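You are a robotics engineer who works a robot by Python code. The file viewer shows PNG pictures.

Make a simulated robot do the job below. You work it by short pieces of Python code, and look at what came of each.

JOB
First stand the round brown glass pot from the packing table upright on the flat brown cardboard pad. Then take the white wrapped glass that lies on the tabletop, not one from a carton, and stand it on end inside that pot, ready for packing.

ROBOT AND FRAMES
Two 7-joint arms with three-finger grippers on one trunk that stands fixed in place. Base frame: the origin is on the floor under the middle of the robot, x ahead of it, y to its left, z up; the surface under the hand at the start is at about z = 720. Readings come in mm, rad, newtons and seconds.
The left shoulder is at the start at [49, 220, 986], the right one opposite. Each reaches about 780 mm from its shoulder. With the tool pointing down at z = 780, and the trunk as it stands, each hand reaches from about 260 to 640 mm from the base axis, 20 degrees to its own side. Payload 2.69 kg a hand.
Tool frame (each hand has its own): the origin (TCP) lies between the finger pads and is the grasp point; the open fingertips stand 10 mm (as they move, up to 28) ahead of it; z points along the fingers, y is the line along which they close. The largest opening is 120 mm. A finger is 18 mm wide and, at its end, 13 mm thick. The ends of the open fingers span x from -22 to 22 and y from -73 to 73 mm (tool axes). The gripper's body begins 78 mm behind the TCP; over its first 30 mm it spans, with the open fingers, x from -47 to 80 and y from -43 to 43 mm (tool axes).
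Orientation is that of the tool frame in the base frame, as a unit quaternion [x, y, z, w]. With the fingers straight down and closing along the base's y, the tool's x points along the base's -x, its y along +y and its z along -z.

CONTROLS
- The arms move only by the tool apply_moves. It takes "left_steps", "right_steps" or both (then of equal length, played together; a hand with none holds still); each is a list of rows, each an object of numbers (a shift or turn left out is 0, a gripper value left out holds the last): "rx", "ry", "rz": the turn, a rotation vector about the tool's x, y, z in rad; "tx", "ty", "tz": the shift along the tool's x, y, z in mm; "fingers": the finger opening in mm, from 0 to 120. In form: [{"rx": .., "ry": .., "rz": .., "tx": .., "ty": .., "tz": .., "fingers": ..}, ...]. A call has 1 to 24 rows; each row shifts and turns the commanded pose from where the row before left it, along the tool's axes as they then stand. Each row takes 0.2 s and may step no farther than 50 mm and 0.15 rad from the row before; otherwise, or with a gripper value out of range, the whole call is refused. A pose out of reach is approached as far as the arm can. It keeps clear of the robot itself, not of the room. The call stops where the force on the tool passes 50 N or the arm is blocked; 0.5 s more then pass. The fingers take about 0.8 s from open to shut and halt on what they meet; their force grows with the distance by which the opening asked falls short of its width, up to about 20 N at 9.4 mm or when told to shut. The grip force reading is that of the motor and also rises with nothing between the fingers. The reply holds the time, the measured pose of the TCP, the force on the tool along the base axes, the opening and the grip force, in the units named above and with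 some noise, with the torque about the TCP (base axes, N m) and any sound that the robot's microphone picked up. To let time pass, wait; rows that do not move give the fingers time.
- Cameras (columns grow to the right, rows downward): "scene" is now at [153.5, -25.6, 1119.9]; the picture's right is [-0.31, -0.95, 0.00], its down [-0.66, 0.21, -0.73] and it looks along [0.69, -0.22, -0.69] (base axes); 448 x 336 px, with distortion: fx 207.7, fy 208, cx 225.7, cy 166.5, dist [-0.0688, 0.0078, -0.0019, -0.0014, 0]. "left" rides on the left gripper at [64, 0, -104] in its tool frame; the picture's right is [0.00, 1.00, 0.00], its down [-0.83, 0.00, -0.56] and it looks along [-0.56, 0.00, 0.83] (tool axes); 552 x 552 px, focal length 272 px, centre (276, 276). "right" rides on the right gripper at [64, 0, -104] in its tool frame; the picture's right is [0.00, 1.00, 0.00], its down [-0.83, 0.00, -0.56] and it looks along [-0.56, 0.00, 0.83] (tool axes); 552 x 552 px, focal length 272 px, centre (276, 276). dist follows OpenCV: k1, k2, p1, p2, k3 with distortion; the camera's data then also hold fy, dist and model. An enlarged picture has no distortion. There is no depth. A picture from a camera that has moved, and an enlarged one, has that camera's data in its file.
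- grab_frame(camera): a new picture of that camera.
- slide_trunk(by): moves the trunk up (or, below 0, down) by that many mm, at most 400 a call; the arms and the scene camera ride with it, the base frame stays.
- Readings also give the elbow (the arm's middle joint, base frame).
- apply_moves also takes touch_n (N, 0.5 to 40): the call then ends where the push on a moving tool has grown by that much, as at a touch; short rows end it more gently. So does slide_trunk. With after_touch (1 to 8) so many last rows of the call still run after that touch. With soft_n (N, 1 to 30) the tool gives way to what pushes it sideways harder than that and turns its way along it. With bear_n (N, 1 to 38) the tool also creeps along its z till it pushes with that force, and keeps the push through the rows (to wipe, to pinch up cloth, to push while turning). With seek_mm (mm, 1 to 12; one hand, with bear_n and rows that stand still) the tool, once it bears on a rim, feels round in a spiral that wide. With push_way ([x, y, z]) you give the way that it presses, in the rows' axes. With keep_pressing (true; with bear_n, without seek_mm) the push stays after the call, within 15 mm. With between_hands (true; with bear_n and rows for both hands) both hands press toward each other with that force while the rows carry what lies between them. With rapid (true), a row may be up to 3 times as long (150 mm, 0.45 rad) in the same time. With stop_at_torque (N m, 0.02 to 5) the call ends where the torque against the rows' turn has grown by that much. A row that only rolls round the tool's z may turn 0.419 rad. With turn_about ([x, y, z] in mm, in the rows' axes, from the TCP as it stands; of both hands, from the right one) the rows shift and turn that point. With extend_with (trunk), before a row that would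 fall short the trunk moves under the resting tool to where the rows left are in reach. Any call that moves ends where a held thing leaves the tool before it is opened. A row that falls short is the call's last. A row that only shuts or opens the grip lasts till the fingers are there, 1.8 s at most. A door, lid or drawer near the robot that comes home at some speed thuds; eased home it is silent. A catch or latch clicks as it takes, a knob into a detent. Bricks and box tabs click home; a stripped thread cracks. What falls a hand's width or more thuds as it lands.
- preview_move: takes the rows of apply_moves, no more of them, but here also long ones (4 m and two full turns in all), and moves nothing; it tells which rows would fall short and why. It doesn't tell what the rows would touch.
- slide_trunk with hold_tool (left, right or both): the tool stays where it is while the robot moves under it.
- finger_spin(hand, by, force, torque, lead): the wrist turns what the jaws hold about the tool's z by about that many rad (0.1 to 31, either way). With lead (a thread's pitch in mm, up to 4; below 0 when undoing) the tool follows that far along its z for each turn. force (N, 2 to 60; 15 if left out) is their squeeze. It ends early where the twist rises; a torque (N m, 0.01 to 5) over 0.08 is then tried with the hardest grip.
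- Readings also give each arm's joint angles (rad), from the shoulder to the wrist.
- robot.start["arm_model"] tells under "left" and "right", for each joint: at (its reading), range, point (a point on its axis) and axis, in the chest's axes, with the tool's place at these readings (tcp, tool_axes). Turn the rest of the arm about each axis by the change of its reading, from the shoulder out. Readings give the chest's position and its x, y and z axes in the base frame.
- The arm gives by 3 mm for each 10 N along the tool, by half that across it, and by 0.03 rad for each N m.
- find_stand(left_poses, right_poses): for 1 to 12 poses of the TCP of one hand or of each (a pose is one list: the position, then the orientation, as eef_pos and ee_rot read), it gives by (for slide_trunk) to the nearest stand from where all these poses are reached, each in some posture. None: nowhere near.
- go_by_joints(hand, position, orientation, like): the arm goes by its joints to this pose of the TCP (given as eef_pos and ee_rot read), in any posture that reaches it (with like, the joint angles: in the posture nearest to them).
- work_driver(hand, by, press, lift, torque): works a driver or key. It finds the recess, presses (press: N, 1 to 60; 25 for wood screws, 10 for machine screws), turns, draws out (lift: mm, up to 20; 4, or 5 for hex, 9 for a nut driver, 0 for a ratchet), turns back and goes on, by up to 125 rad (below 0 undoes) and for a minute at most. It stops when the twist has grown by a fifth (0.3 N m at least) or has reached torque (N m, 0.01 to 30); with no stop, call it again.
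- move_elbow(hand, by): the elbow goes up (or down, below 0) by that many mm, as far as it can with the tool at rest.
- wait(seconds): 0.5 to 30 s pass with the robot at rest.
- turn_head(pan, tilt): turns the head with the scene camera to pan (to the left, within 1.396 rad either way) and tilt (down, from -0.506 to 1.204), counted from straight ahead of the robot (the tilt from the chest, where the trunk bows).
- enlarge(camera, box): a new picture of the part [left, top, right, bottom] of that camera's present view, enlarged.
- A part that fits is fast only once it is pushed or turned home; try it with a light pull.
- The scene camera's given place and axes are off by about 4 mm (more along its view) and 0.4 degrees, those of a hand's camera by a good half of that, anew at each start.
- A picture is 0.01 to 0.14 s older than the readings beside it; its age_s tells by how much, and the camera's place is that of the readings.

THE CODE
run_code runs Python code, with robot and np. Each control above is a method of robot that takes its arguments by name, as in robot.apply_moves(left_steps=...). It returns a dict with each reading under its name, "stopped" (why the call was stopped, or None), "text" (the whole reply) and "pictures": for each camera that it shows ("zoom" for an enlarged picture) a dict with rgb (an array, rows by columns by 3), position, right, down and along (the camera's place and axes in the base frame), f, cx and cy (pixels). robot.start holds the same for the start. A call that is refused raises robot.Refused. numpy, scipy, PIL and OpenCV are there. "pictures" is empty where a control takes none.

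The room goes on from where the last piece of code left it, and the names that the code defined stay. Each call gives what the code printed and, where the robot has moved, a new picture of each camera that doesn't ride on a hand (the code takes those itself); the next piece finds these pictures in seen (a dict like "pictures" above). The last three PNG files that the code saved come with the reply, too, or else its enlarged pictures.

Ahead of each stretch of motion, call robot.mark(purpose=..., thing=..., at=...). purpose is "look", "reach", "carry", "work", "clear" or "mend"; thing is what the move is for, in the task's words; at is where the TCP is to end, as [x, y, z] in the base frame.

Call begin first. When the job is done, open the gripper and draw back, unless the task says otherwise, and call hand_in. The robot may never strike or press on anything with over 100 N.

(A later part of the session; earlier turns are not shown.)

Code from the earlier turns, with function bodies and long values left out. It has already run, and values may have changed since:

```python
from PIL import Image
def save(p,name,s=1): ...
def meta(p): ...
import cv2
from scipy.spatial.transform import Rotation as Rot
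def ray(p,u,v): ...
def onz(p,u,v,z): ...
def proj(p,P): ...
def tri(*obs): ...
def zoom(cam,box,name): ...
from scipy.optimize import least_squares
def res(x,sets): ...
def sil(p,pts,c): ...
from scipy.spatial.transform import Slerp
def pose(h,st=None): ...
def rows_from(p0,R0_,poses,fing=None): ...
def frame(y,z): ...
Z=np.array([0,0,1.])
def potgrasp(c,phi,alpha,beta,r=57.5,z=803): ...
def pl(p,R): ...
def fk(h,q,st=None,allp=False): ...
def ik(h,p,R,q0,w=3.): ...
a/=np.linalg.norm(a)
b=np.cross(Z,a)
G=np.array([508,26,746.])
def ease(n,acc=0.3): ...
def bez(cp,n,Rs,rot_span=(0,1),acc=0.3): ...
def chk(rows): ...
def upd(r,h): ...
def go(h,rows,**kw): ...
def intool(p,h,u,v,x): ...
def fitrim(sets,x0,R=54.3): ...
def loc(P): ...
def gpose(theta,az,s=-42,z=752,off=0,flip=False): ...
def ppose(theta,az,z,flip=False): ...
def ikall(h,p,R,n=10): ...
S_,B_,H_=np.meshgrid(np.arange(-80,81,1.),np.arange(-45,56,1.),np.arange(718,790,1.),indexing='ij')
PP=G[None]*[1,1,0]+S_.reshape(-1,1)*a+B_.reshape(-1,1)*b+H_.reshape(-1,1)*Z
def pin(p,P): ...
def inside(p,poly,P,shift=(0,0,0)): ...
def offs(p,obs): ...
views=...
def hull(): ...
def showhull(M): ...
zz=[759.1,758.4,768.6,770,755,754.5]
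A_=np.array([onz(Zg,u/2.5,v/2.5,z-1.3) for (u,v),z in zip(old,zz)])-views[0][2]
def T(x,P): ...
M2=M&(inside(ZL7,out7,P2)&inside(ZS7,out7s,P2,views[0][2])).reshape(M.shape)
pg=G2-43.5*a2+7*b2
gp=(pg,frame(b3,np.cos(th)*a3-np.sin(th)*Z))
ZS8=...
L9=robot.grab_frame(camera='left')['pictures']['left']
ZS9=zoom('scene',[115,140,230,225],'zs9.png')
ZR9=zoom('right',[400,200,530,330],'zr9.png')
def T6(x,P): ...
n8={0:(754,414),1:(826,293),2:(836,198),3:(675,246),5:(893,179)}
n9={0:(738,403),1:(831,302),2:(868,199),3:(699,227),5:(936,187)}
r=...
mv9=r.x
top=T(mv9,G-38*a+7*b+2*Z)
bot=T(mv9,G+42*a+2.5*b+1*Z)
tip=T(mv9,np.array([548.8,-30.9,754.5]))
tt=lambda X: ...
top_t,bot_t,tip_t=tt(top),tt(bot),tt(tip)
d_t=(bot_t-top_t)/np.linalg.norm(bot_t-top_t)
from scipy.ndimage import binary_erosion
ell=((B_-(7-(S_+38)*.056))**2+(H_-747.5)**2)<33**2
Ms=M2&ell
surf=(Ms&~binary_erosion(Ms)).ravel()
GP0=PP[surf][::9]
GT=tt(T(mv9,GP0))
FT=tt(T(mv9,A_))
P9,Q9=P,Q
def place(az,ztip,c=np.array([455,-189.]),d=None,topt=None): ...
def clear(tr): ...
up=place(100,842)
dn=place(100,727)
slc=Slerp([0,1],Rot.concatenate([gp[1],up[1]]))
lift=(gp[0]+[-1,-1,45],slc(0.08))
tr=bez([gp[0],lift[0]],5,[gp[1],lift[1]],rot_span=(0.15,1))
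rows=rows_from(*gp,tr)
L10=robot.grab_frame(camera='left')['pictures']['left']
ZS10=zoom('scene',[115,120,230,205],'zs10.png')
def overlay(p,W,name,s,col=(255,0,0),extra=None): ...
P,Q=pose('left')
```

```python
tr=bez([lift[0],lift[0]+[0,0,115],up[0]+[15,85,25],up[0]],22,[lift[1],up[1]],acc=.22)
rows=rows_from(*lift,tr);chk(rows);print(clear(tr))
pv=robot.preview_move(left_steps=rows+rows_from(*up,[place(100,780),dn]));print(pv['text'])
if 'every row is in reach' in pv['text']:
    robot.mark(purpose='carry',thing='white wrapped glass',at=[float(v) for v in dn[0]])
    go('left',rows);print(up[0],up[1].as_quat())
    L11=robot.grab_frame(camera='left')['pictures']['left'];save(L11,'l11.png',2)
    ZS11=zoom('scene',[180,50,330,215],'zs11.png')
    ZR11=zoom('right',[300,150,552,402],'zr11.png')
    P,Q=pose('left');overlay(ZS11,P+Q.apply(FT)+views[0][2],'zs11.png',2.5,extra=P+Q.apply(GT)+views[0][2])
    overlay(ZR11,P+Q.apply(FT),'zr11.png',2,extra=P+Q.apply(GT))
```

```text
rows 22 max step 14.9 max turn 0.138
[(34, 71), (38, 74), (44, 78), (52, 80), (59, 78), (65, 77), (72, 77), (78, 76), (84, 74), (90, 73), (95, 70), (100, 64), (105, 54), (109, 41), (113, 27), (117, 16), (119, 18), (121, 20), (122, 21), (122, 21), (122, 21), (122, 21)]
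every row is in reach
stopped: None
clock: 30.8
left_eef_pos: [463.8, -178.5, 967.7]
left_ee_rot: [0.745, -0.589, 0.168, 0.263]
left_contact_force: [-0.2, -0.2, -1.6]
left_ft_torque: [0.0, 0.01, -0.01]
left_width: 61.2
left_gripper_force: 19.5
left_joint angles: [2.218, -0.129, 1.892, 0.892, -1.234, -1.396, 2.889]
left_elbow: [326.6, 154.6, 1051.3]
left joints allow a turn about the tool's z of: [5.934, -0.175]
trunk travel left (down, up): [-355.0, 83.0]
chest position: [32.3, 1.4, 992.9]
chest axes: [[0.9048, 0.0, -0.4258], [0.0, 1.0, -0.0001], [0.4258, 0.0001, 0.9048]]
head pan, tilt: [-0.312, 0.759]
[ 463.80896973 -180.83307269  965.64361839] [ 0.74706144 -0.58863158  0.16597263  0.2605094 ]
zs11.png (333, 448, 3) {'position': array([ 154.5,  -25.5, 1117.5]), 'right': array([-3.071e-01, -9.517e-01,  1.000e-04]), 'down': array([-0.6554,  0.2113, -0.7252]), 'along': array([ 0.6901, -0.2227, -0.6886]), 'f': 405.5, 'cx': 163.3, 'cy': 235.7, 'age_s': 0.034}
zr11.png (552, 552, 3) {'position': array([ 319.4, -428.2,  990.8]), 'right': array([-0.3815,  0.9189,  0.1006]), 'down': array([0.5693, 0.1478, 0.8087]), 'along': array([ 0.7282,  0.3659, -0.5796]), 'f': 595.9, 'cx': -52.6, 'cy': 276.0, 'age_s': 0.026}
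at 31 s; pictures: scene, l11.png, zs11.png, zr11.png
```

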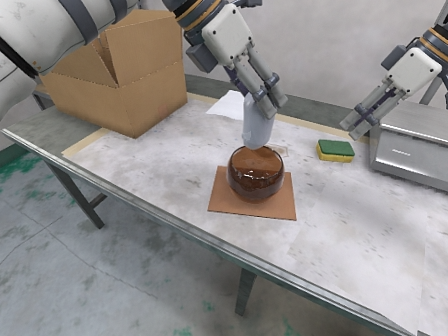

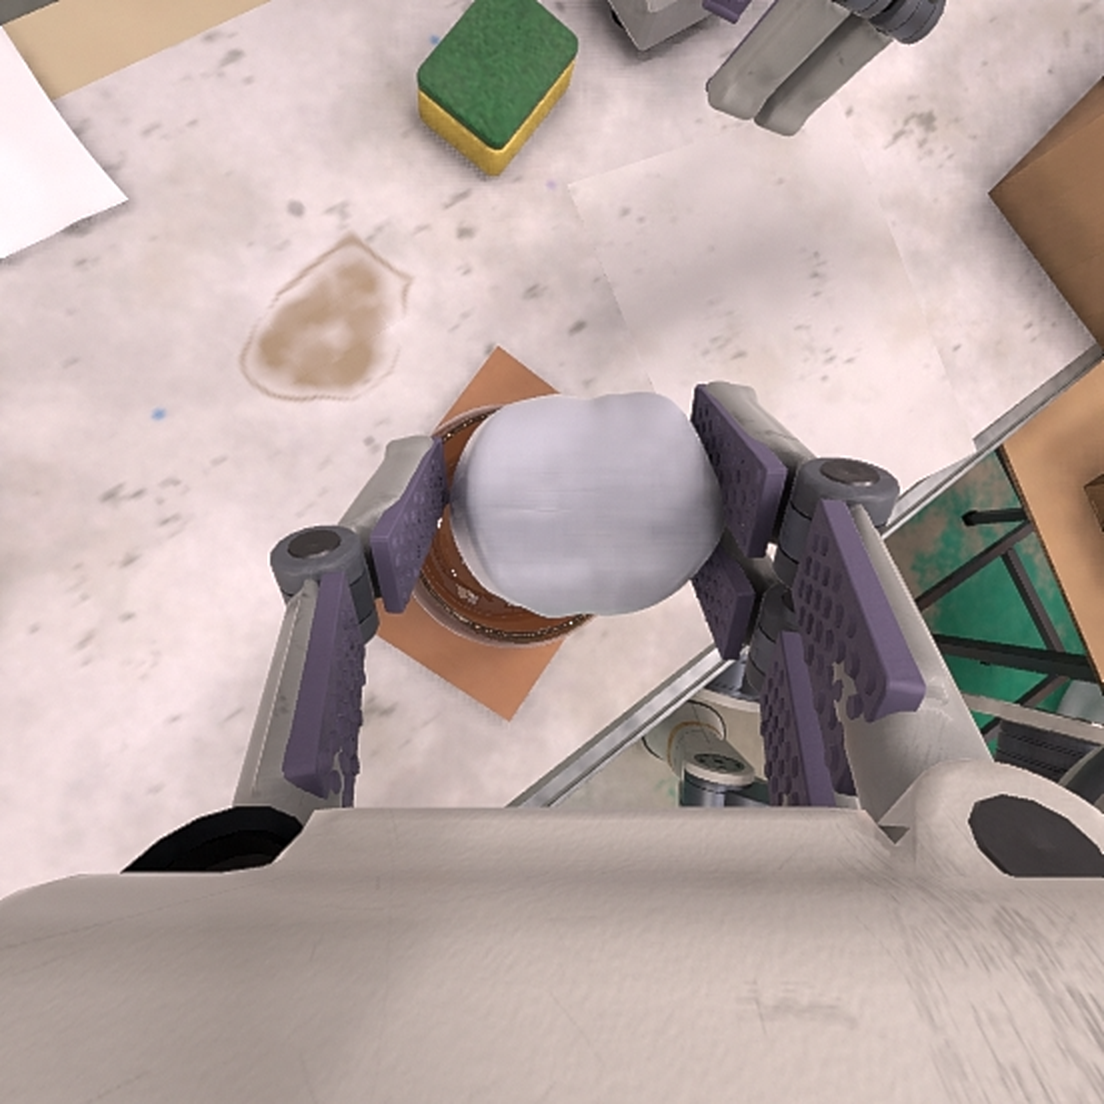

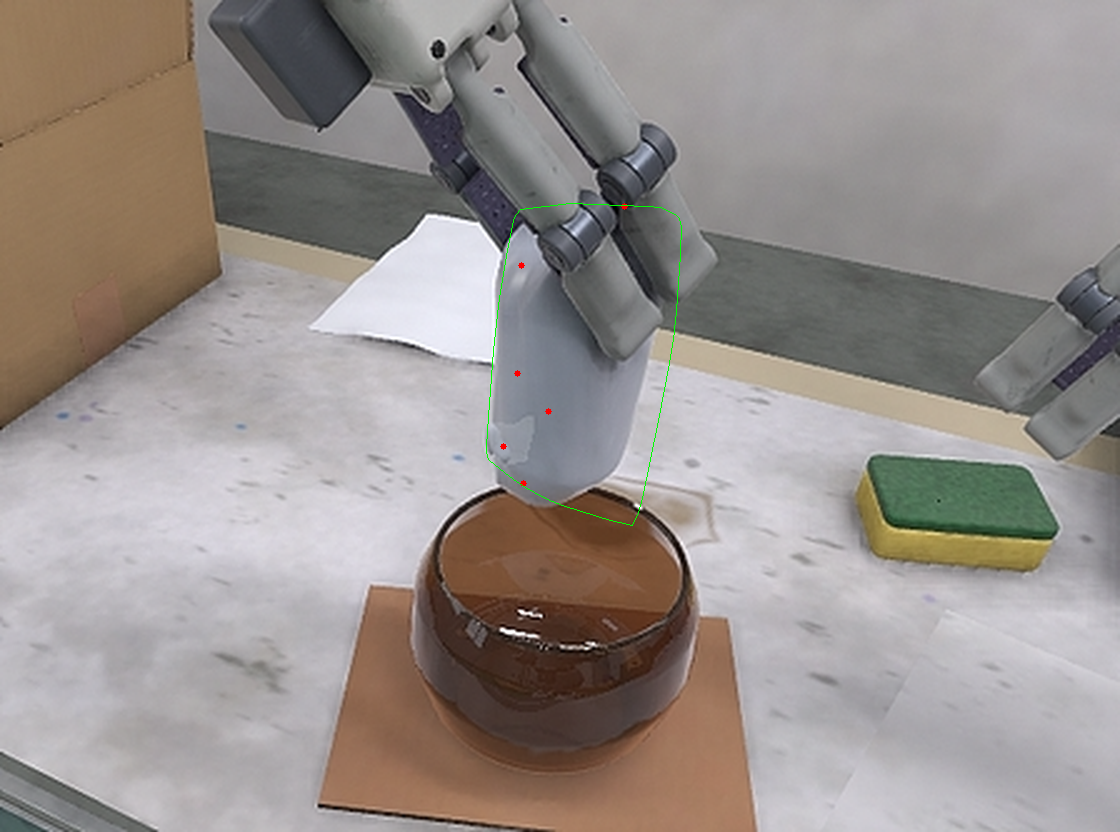

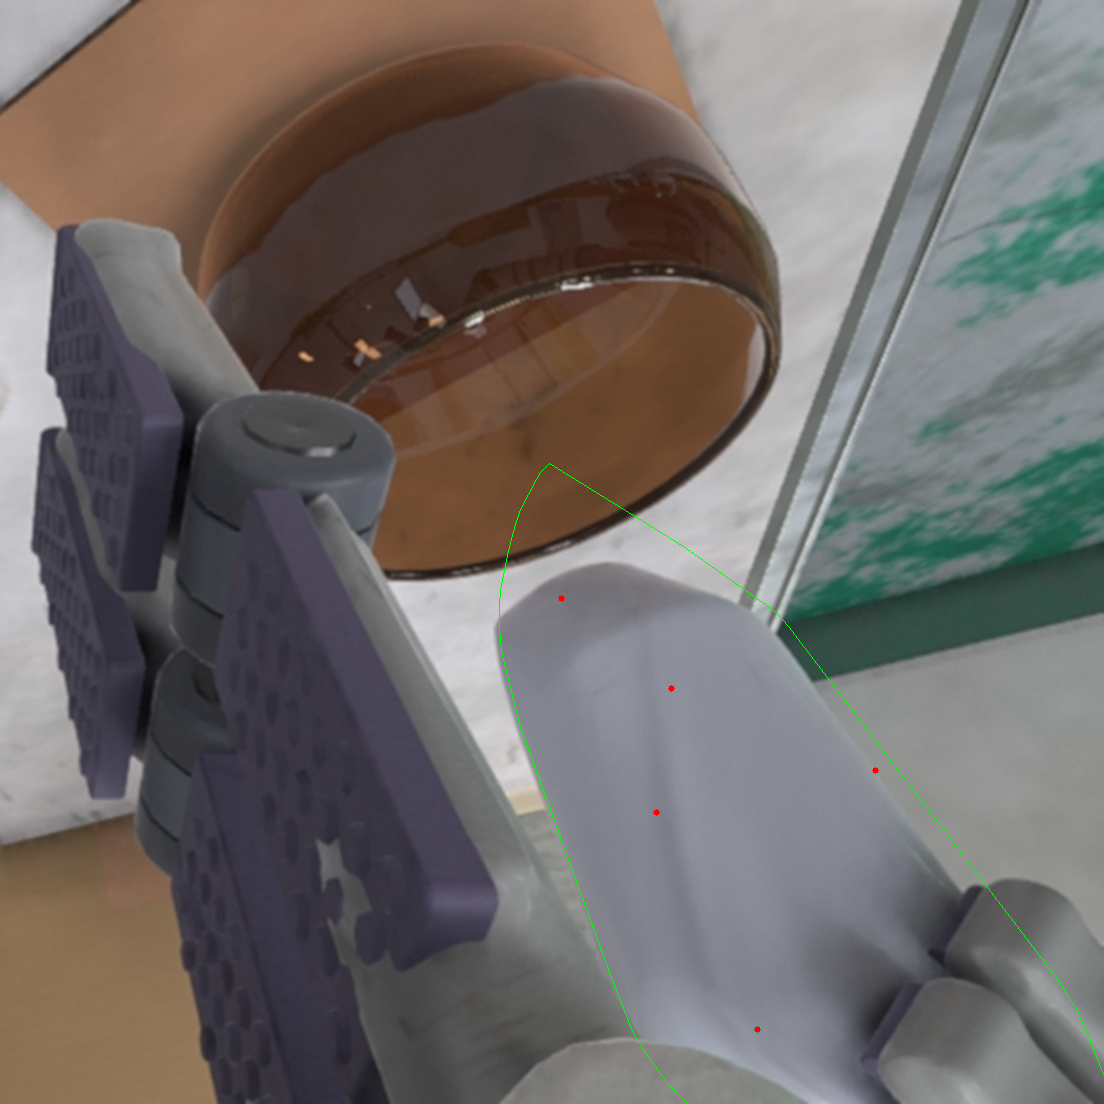

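```python
ZS12=zoom('scene',[222,88,292,158],'zs12.png');save(ZS12,'zs12.png',2.5)
ZL12=zoom('left',[190,175,370,355],'zl12.png');save(ZL12,'zl12.png',2)
```

```text
zs12.png (333, 448, 3) {'position': array([ 154.5,  -25.5, 1117.5]), 'right': array([-3.071e-01, -9.517e-01,  1.000e-04]), 'down': array([-0.6554,  0.2113, -0.7252]), 'along': array([ 0.6901, -0.2227, -0.6886]), 'f': 971.8, 'cx': 74.6, 'cy': 372.3, 'age_s': 0.034}
zl12.png (552, 552, 3) {'position': array([ 484.8, -168.4, 1086.3]), 'right': array([-0.968 , -0.1627,  0.1911]), 'down': array([-0.1699,  0.9852, -0.0215]), 'along': array([-0.1848, -0.0532, -0.9813]), 'f': 834.3, 'cx': 263.7, 'cy': 309.7, 'age_s': 0.045}
at 31 s; pictures: zs12.png, zl12.png
```

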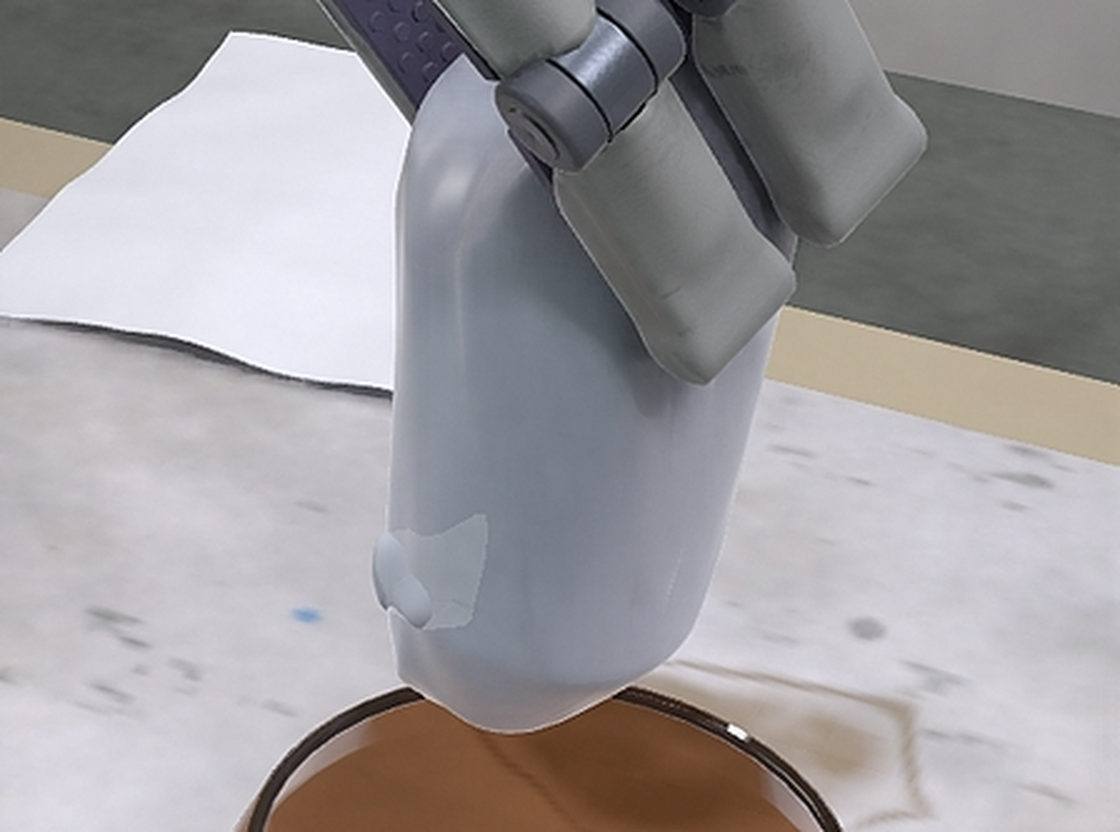

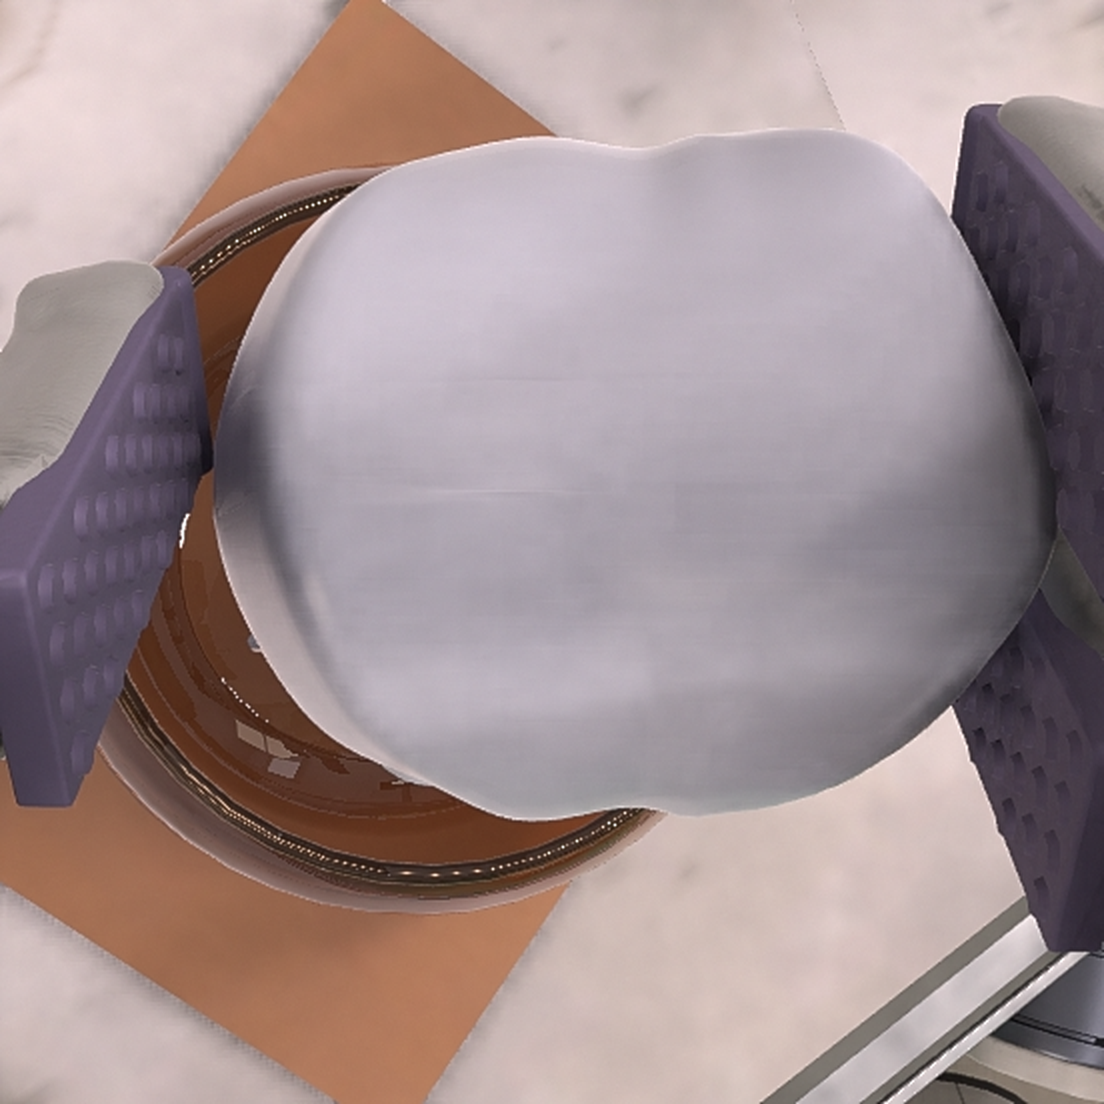

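```python
l12=np.array([(200,270),(240,239),(290,211),(345,191),(128,700),(160,748),(220,808),(290,848),(360,869),(440,875),(520,864),(580,842),(625,818)])/2
for z in (818,820):
    q=least_squares(lambda x:res([x[0],x[1],z,x[2]],[(ZL12,l12)]),[455,-190,50]);print(z,q.x.round(1),np.std(q.fun).round(2))
P,Q=pose('left')
o12=np.array([(395,210),(412,125),(460,55),(480,0),(800,0),(798,245),(778,320),(740,450),(700,615),(680,650),(630,682),(560,722),(510,734),(475,727),(430,697),(398,677),(388,610),(390,520),(394,390)])/2.5
o11=np.array([(495,632),(520,603),(570,571),(608,562),(650,574),(700,597),(750,610),(790,655),(870,770),(950,880),(1104,1100),(1300,1500),(900,1500),(640,1040),(590,910),(540,780),(505,690)])/2
idx=np.where(Ms.ravel())[0];Gt=Q9.inv().apply(T(mv9,PP[idx])-P9);W=P+Q.apply(Gt)
k=inside(ZS12,o12,W,views[0][2])&inside(ZR11,o11,W);W=W[k];Gt=Gt[k]
print('com',W.mean(0).round(1),'z range',W[:,2].min().round(1),W[:,2].max().round(1))
for z in (849,853,857,865,875,890,910,930,950,960,970):
    s=W[np.abs(W[:,2]-z)<2]
    if len(s):print(z,len(s),s.mean(0)[:2].round(1),s.min(0)[:2].round(),s.max(0)[:2].round())
print('tip',(P+Q.apply(tip_t)).round(1))
def fingers(w,yo=3):
    pts=[]
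    for sgn,xs in((1,np.r_[-22:-3:3,4:23:3]),(-1,np.r_[-9:10:3])):
        for x in xs:
            for z in np.arange(-30,24,1.5):
                for t in (0,13 if z>-18 else 18): pts.append((x,yo+sgn*(w/2+t),z))
    return np.array(pts)
dz=W[:,2].min()-726
for dx,dy in [(0,0),(0,-6),(0,-10),(-3,-10),(0,-14),(-3,-14),(0,-18)]:
    p=P+[dx,dy,-dz];o=[]
    for w in (62,70,76):
        Fg=p+Q.apply(fingers(w));m=Fg[:,2]<822;rad=np.hypot(Fg[m,0]-q.x[0],Fg[m,1]-q.x[1]);side=Fg[m,0]>q.x[0]
        o.append((w,rad[side].max().round(1) if side.any() else 0,rad[~side].max().round(1) if (~side).any() else 0))
    print(dx,dy,p.round(),Fg[:,2].min().round(1),o)
```

```text
818 [ 451.  -194.9   56.2] 0.23
820 [ 451.2 -194.7   55.8] 0.23
com [ 456.9 -185.5  921.1] z range 849.9 985.1
849 36 [ 466.  -181.4] [ 462. -184.] [ 468. -178.]
853 660 [ 465.1 -182. ] [ 454. -191.] [ 473. -172.]
857 1849 [ 463.2 -183.5] [ 449. -199.] [ 475. -168.]
865 4789 [ 461.3 -186.3] [ 443. -212.] [ 477. -161.]
875 7365 [ 459.1 -186.2] [ 436. -216.] [ 479. -158.]
890 9402 [ 457.4 -185. ] [ 429. -216.] [ 482. -155.]
910 9970 [ 457.6 -185.6] [ 428. -217.] [ 484. -155.]
930 10713 [ 457.6 -186.2] [ 427. -217.] [ 485. -156.]
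950 10789 [ 457.1 -186. ] [ 425. -216.] [ 487. -156.]
960 9809 [ 455.6 -184.9] [ 424. -213.] [ 485. -156.]
970 7219 [ 451.  -183.4] [ 424. -210.] [ 482. -156.]
tip [ 473.7 -176.4  852.1]
0 0 [ 464. -178.  844.] 811.3 [(62, np.float64(54.4), np.float64(31.2)), (70, np.float64(58.6), np.float64(34.3)), (76, np.float64(61.4), np.float64(36.5))]
0 -6 [ 464. -184.  844.] 811.3 [(62, np.float64(52.4), np.float64(28.7)), (70, np.float64(57.0), np.float64(32.1)), (76, np.float64(59.9), np.float64(34.7))]
0 -10 [ 464. -188.  844.] 811.3 [(62, np.float64(52.6), np.float64(27.6)), (70, np.float64(57.3), np.float64(31.3)), (76, np.float64(60.2), np.float64(34.1))]
-3 -10 [ 461. -188.  844.] 811.3 [(62, np.float64(49.6), np.float64(30.5)), (70, np.float64(54.4), np.float64(34.2)), (76, np.float64(57.2), np.float64(37.1))]
0 -14 [ 464. -192.  844.] 811.3 [(62, np.float64(53.1), np.float64(27.1)), (70, np.float64(58.0), np.float64(31.0)), (76, np.float64(60.7), np.float64(33.9))]
-3 -14 [ 461. -192.  844.] 811.3 [(62, np.float64(50.2), np.float64(30.1)), (70, np.float64(55.0), np.float64(34.0)), (76, np.float64(57.8), np.float64(36.9))]
0 -18 [ 464. -196.  844.] 811.3 [(62, np.float64(53.9), np.float64(27.3)), (70, np.float64(58.8), np.float64(31.3)), (76, np.float64(61.5), np.float64(34.2))]
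at 31 s; pictures: none, as the robot has not moved
```

```python
mid=(up[0]+[-8,-12,-105],up[1])
tr=bez([up[0],up[0]+[-5,-8,-30],mid[0]+[0,0,35],mid[0]],9,[up[1],up[1]])
rows=rows_from(*up,tr);chk(rows)
pv=robot.preview_move(left_steps=rows+rows_from(*mid,[(mid[0]-25*Z,mid[1])]));print(pv['text'])
if 'every row is in reach' in pv['text']:
    robot.mark(purpose='carry',thing='white wrapped glass',at=[float(v) for v in mid[0]-17*Z])
    go('left',rows);print(mid[0])
    L13=robot.grab_frame(camera='left')['pictures']['left'];save(L13,'l13.png',2)
    ZS13=zoom('scene',[205,110,305,215],'zs13.png');save(ZS13,'zs13.png',2.5)
    ZR13=zoom('right',[330,150,530,350],'zr13.png');save(ZR13,'zr13.png',2)
```

```text
rows 9 max step 15.1 max turn 0.0
every row is in reach
stopped: None
clock: 33.0
left_eef_pos: [455.5, -191.7, 862.3]
left_ee_rot: [0.746, -0.589, 0.165, 0.264]
left_contact_force: [0.2, -0.2, -2.0]
left_ft_torque: [0.01, 0.01, 0.0]
left_width: 61.2
left_gripper_force: 19.7
left_joint angles: [2.026, -0.082, 1.763, 1.079, -1.323, -1.199, 2.927]
left_elbow: [336.4, 171.5, 997.8]
left joints allow a turn about the tool's z of: [5.934, 0.0]
trunk travel left (down, up): [-355.0, 83.0]
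chest position: [31.0, 0.5, 993.9]
chest axes: [[0.9057, 0.0, -0.424], [0.0, 1.0, 0.0], [0.424, 0.0, 0.9057]]
head pan, tilt: [-0.312, 0.759]
[ 455.80896973 -192.83307269  860.64361839]
zs13.png (333, 448, 3) {'position': array([ 154.1,  -25.6, 1118.5]), 'right': array([-0.3071, -0.9517,  0.    ]), 'down': array([-0.6554,  0.2115, -0.7251]), 'along': array([ 0.6901, -0.2227, -0.6886]), 'f': 648.7, 'cx': 130.5, 'cy': 178.6, 'age_s': 0.044}
zr13.png (552, 552, 3) {'position': array([ 319.3, -428.4,  990.7]), 'right': array([-0.3814,  0.9189,  0.1008]), 'down': array([0.5694, 0.1476, 0.8087]), 'along': array([ 0.7283,  0.3659, -0.5795]), 'f': 750.9, 'cx': -149.0, 'cy': 347.8, 'age_s': 0.036}
at 33 s; pictures: scene, l13.png, zs13.png, zr13.png
```

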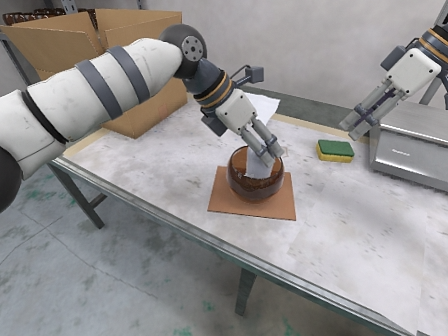

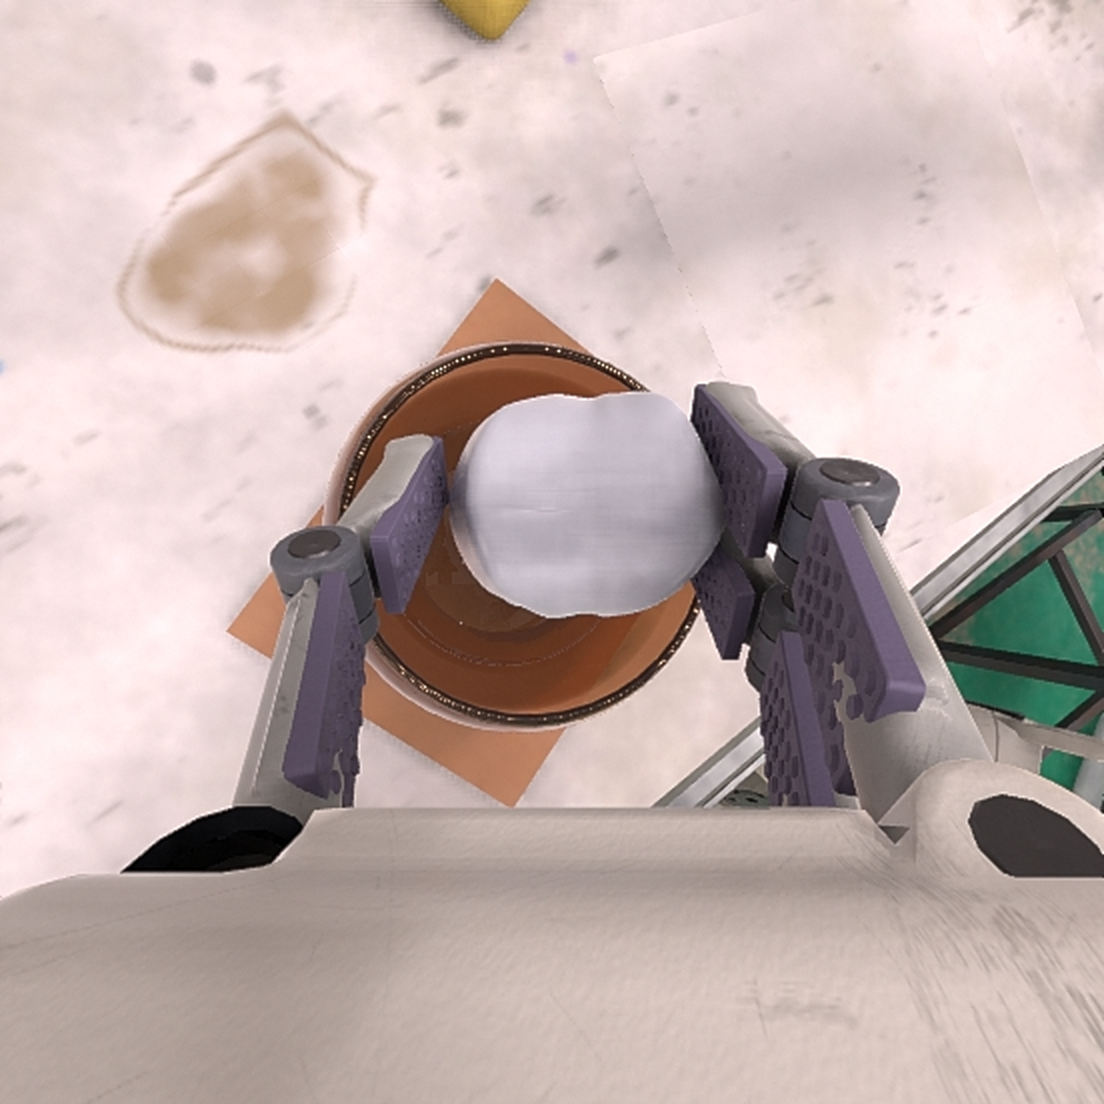

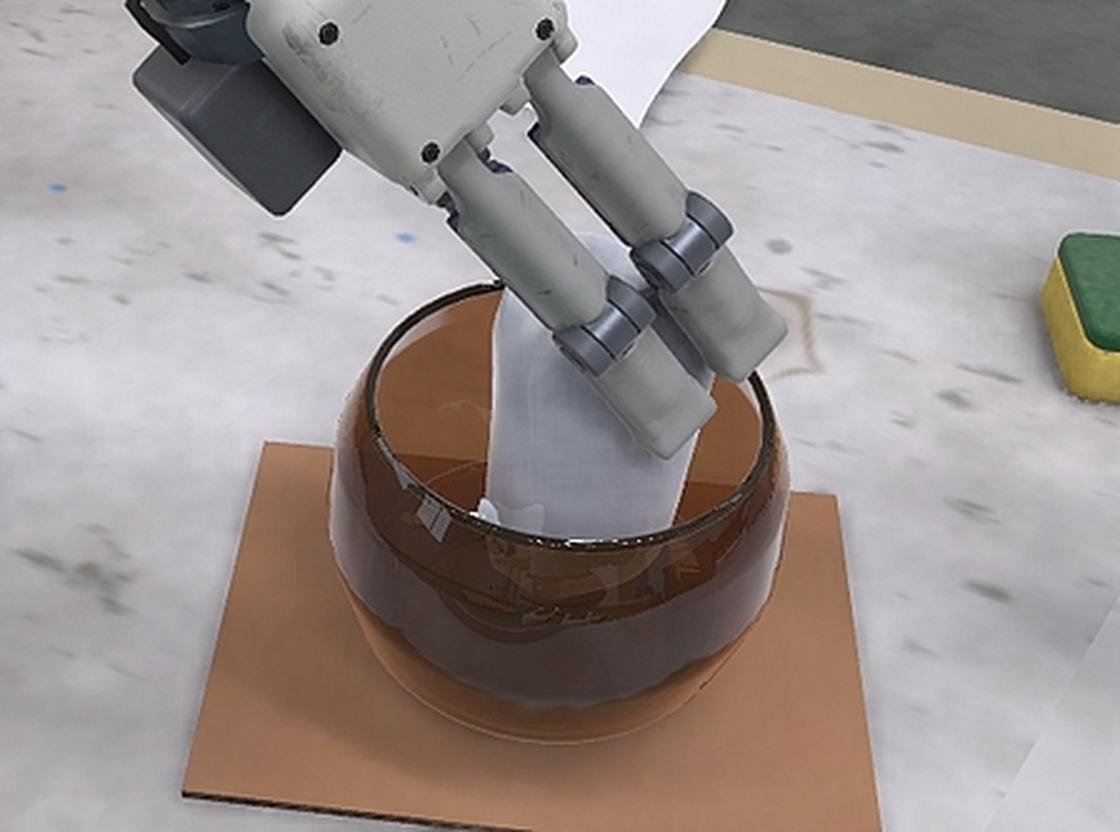

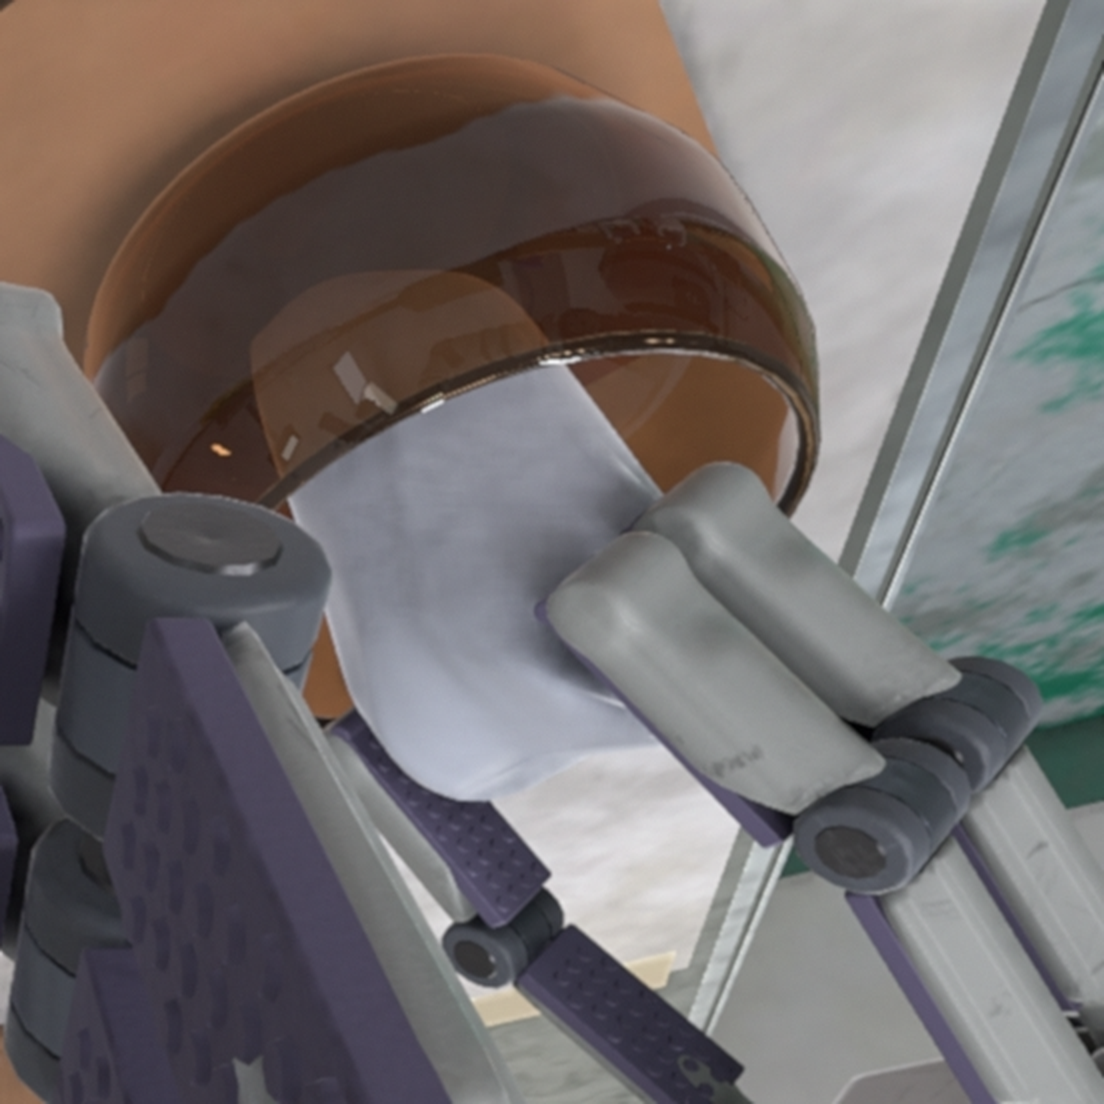

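```python
l13=np.array([(346,490),(365,440),(400,397),(450,363),(520,348),(590,358),(640,385),(380,655),(420,692),(480,715),(540,719),(600,703),(660,661),(693,615)])/2
for z in (818,820,822):
    q=least_squares(lambda x:res([x[0],x[1],z,x[2]],[(L13,l13)]),[455,-190,50]);print(z,q.x.round(1),np.std(q.fun).round(2))
P,Q=pose('left')
print('low corner two-finger',tri((ZS13,668/2.5,458/2.5),(ZR13,722/2,466/2)))
print('other finger corner',tri((ZS13,740/2.5,381/2.5),(ZR13,640/2,536/2)))
for n_,u,v,x in [('single in',437,439,9),('single out',388,443,9),('single in low',448,503,-9),('two in',699,385,22),('two out',753,389,22)]:
    t=intool(L13,'left',u/2,v/2,x);print(n_,t,(P+Q.apply(t)).round(1))
for t in ([-9,-27,22],[-9,-40,21],[-22,34,21],[-22,47,20]): print(t,(P+Q.apply(t)).round(1))
print([onz(L13,u/2,v/2,850).round() for u,v in [(451,500),(560,394),(590,616),(720,500)]])
```

```text
818 [ 451.3 -193.8   57. ] 0.6
820 [ 451.6 -193.6   56.3] 0.59
822 [ 451.9 -193.5   55.6] 0.59
low corner two-finger (array([ 408.88449635, -197.18993139,  837.34026381]), [2.4, 2.4])
other finger corner (array([ 415.36784369, -218.16134113,  851.95679097]), [2.3, 2.3])
single in [  9.  -29.8  30.8] [ 484.5 -212.   836.5]
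single out [  9.  -42.   28.4] [ 496.5 -208.5  836. ]
single in low [ -9.  -28.7  29. ] [ 479.1 -196.8  828.2]
two in [22.  37.3 33. ] [ 422.9 -234.7  855.4]
two out [22.  49.8 29.4] [ 411.1 -234.7  860.8]
[-9, -27, 22] [ 477.9 -193.   834.2]
[-9, -40, 21] [ 490.5 -190.2  832.4]
[-22, 34, 21] [ 415.8 -192.3  839.9]
[-22, 47, 20] [ 403.3 -193.9  843.3]
[array([ 478., -195.,  850.]), array([ 457., -226.,  850.]), array([ 440., -173.,  850.]), array([ 410., -208.,  850.])]
at 33 s; pictures: none, as the robot has not moved
```

```python
ds=[3,7.5,11.5,14,16,17.5,19,20.5,22,23.5,25,26.5]
tr=[(mid[0]+[0,-3*min(1,d/11.5),-d],mid[1]) for d in ds]
rows=rows_from(*mid,tr)
robot.mark(purpose='carry',thing='white wrapped glass',at=[float(v) for v in mid[0]+[0,-3,-18]])
go('left',rows,touch_n=2.5)
L14=robot.grab_frame(camera='left')['pictures']['left'];save(L14,'l14.png',2)
ZS14=zoom('scene',[205,110,305,215],'zs14.png');save(ZS14,'zs14.png',2.5)
ZR14=zoom('right',[330,150,530,350],'zr14.png');save(ZR14,'zr14.png',2)
```

```text
stopped: stopped in row 8 (left hand): the force on the tool changed by as much as was asked; the commanded pose now lies on the row's line, as far along as the tool got
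clock: 35.1
left_eef_pos: [455.7, -194.4, 844.6]
left_ee_rot: [0.746, -0.589, 0.165, 0.263]
left_contact_force: [1.1, 0.2, 0.3]
left_ft_torque: [0.02, -0.06, -0.02]
left_width: 61.2
left_gripper_force: 19.8
left_joint angles: [1.983, -0.089, 1.761, 1.075, -1.358, -1.182, 2.92]
left_elbow: [334.9, 166.0, 984.0]
left joints allow a turn about the tool's z of: [5.934, 0.0]
trunk travel left (down, up): [-355.0, 82.0]
chest position: [31.6, 0.2, 993.3]
chest axes: [[0.9062, 0.0, -0.4228], [0.0, 1.0, 0.0], [0.4228, 0.0, 0.9062]]
head pan, tilt: [-0.312, 0.759]
stopped in row 8 (left hand): the force on the tool changed by as much as was asked; the commanded pose now lies on the row's line, as far along as the tool got
zs14.png (333, 448, 3) {'position': array([ 153.8,  -25.5, 1119.1]), 'right': array([-0.3071, -0.9517,  0.    ]), 'down': array([-0.6553,  0.2114, -0.7252]), 'along': array([ 0.6902, -0.2227, -0.6885]), 'f': 648.7, 'cx': 130.5, 'cy': 178.6, 'age_s': 0.027}
zr14.png (552, 552, 3) {'position': array([ 319.2, -428.3,  990.7]), 'right': array([-0.3814,  0.9189,  0.1008]), 'down': array([0.5695, 0.1476, 0.8086]), 'along': array([ 0.7282,  0.3659, -0.5796]), 'f': 750.9, 'cx': -149.0, 'cy': 347.8, 'age_s': 0.019}
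at 35 s; pictures: scene, l14.png, zs14.png, zr14.png
```

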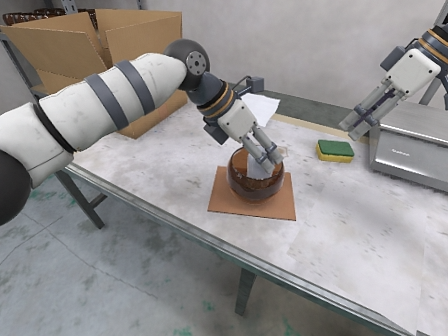

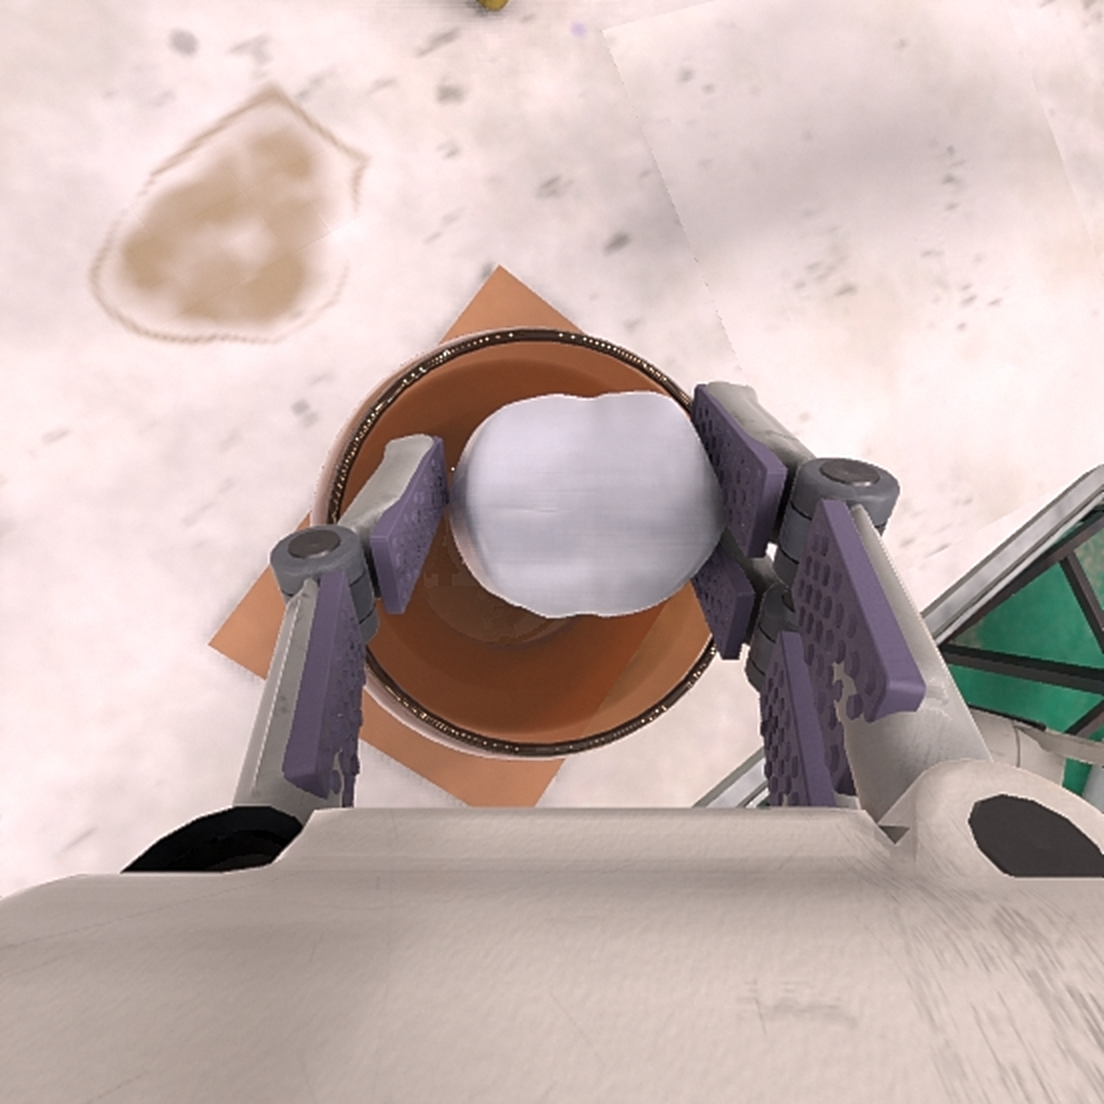

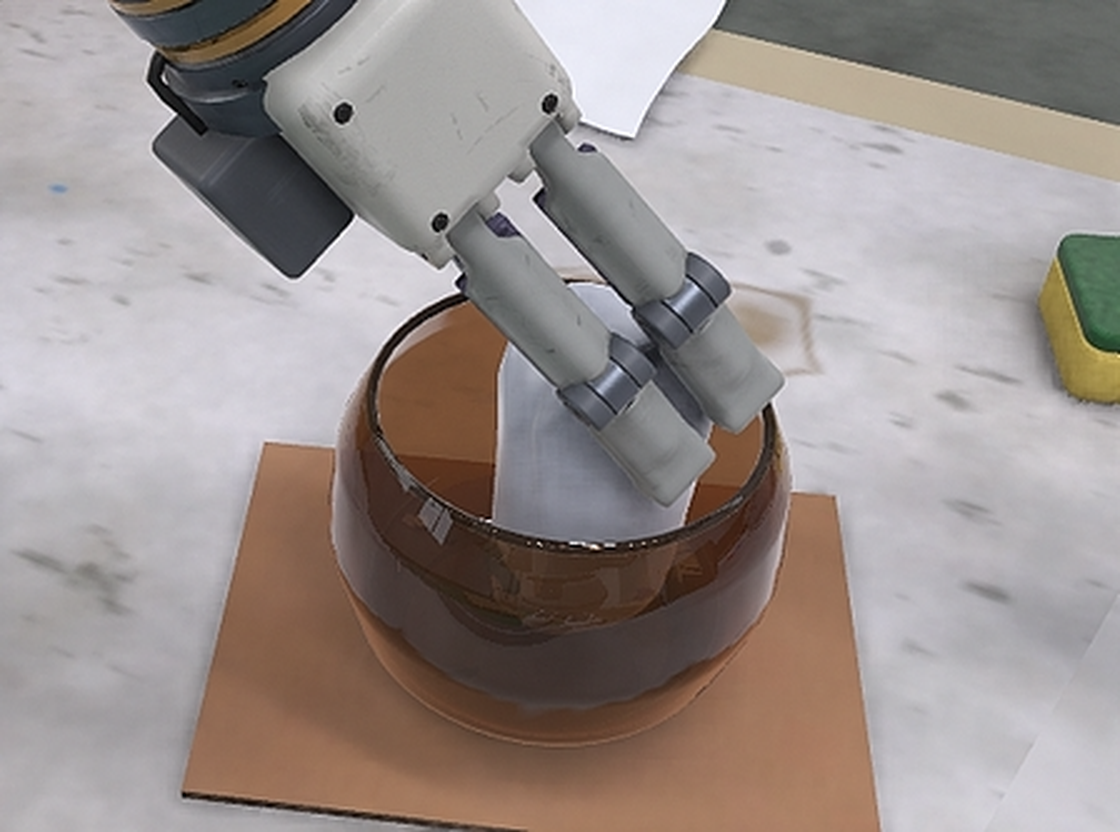

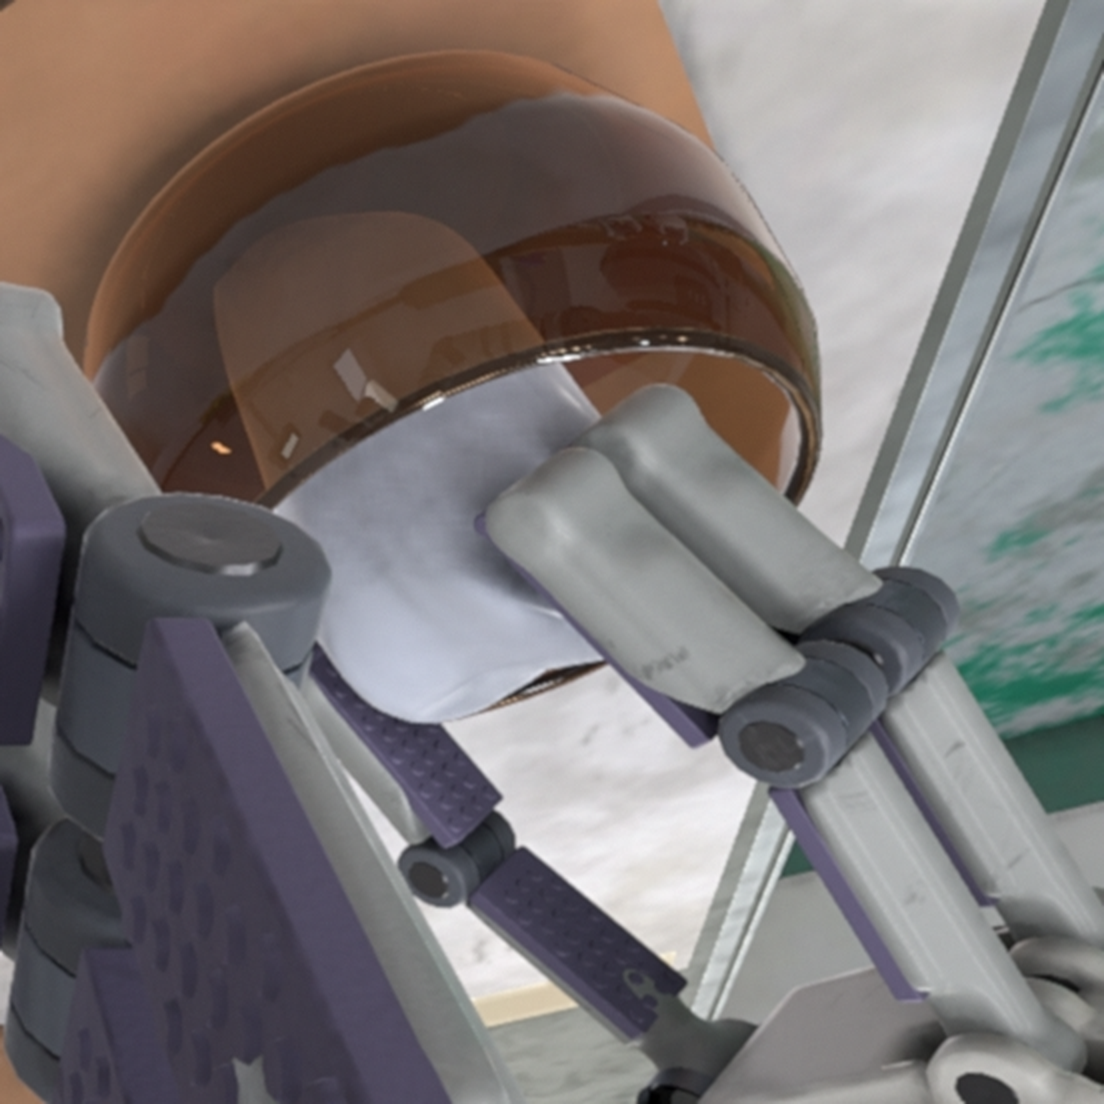

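```python
P,Q=pose('left');pe=P+[-15,110,110]
robot.mark(purpose='clear',thing='white wrapped glass',at=[float(v) for v in pe])
go('left',[dict(fingers=60),dict(fingers=66),dict(fingers=73)])
L15=robot.grab_frame(camera='left')['pictures']['left'];save(L15,'l15.png',2)
ZS15=zoom('scene',[205,110,305,215],'zs15.png');save(ZS15,'zs15.png',2.5)
ZR15=zoom('right',[330,150,530,350],'zr15.png');save(ZR15,'zr15.png',2)
```

```text
stopped: None
clock: 36.8
left_eef_pos: [455.6, -194.9, 844.8]
left_ee_rot: [0.746, -0.589, 0.165, 0.262]
left_contact_force: [-0.1, 0.1, 0.2]
left_mean force: [0.17, 0.3, 0.02]
left_ft_torque: [-0.01, 0.01, 0.01]
left_width: 72.8
left_gripper_force: 0.0
left_joint angles: [1.986, -0.093, 1.759, 1.072, -1.358, -1.183, 2.918]
left_elbow: [336.9, 165.8, 982.4]
left joints allow a turn about the tool's z of: [5.934, 0.0]
trunk travel left (down, up): [-355.0, 82.0]
chest position: [31.6, 0.2, 993.3]
chest axes: [[0.9062, 0.0, -0.4228], [0.0, 1.0, 0.0], [0.4228, 0.0, 0.9062]]
head pan, tilt: [-0.312, 0.759]
zs15.png (333, 448, 3) {'position': array([ 153.8,  -25.6, 1119.1]), 'right': array([-0.3071, -0.9517,  0.    ]), 'down': array([-0.6553,  0.2114, -0.7252]), 'along': array([ 0.6901, -0.2227, -0.6886]), 'f': 648.7, 'cx': 130.5, 'cy': 178.6, 'age_s': 0.022}
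zr15.png (552, 552, 3) {'position': array([ 319.3, -428.3,  990.7]), 'right': array([-0.3815,  0.9189,  0.1008]), 'down': array([0.5694, 0.1477, 0.8087]), 'along': array([ 0.7282,  0.3659, -0.5796]), 'f': 750.9, 'cx': -149.0, 'cy': 347.8, 'age_s': 0.047}
at 37 s; pictures: scene, l15.png, zs15.png, zr15.png
```

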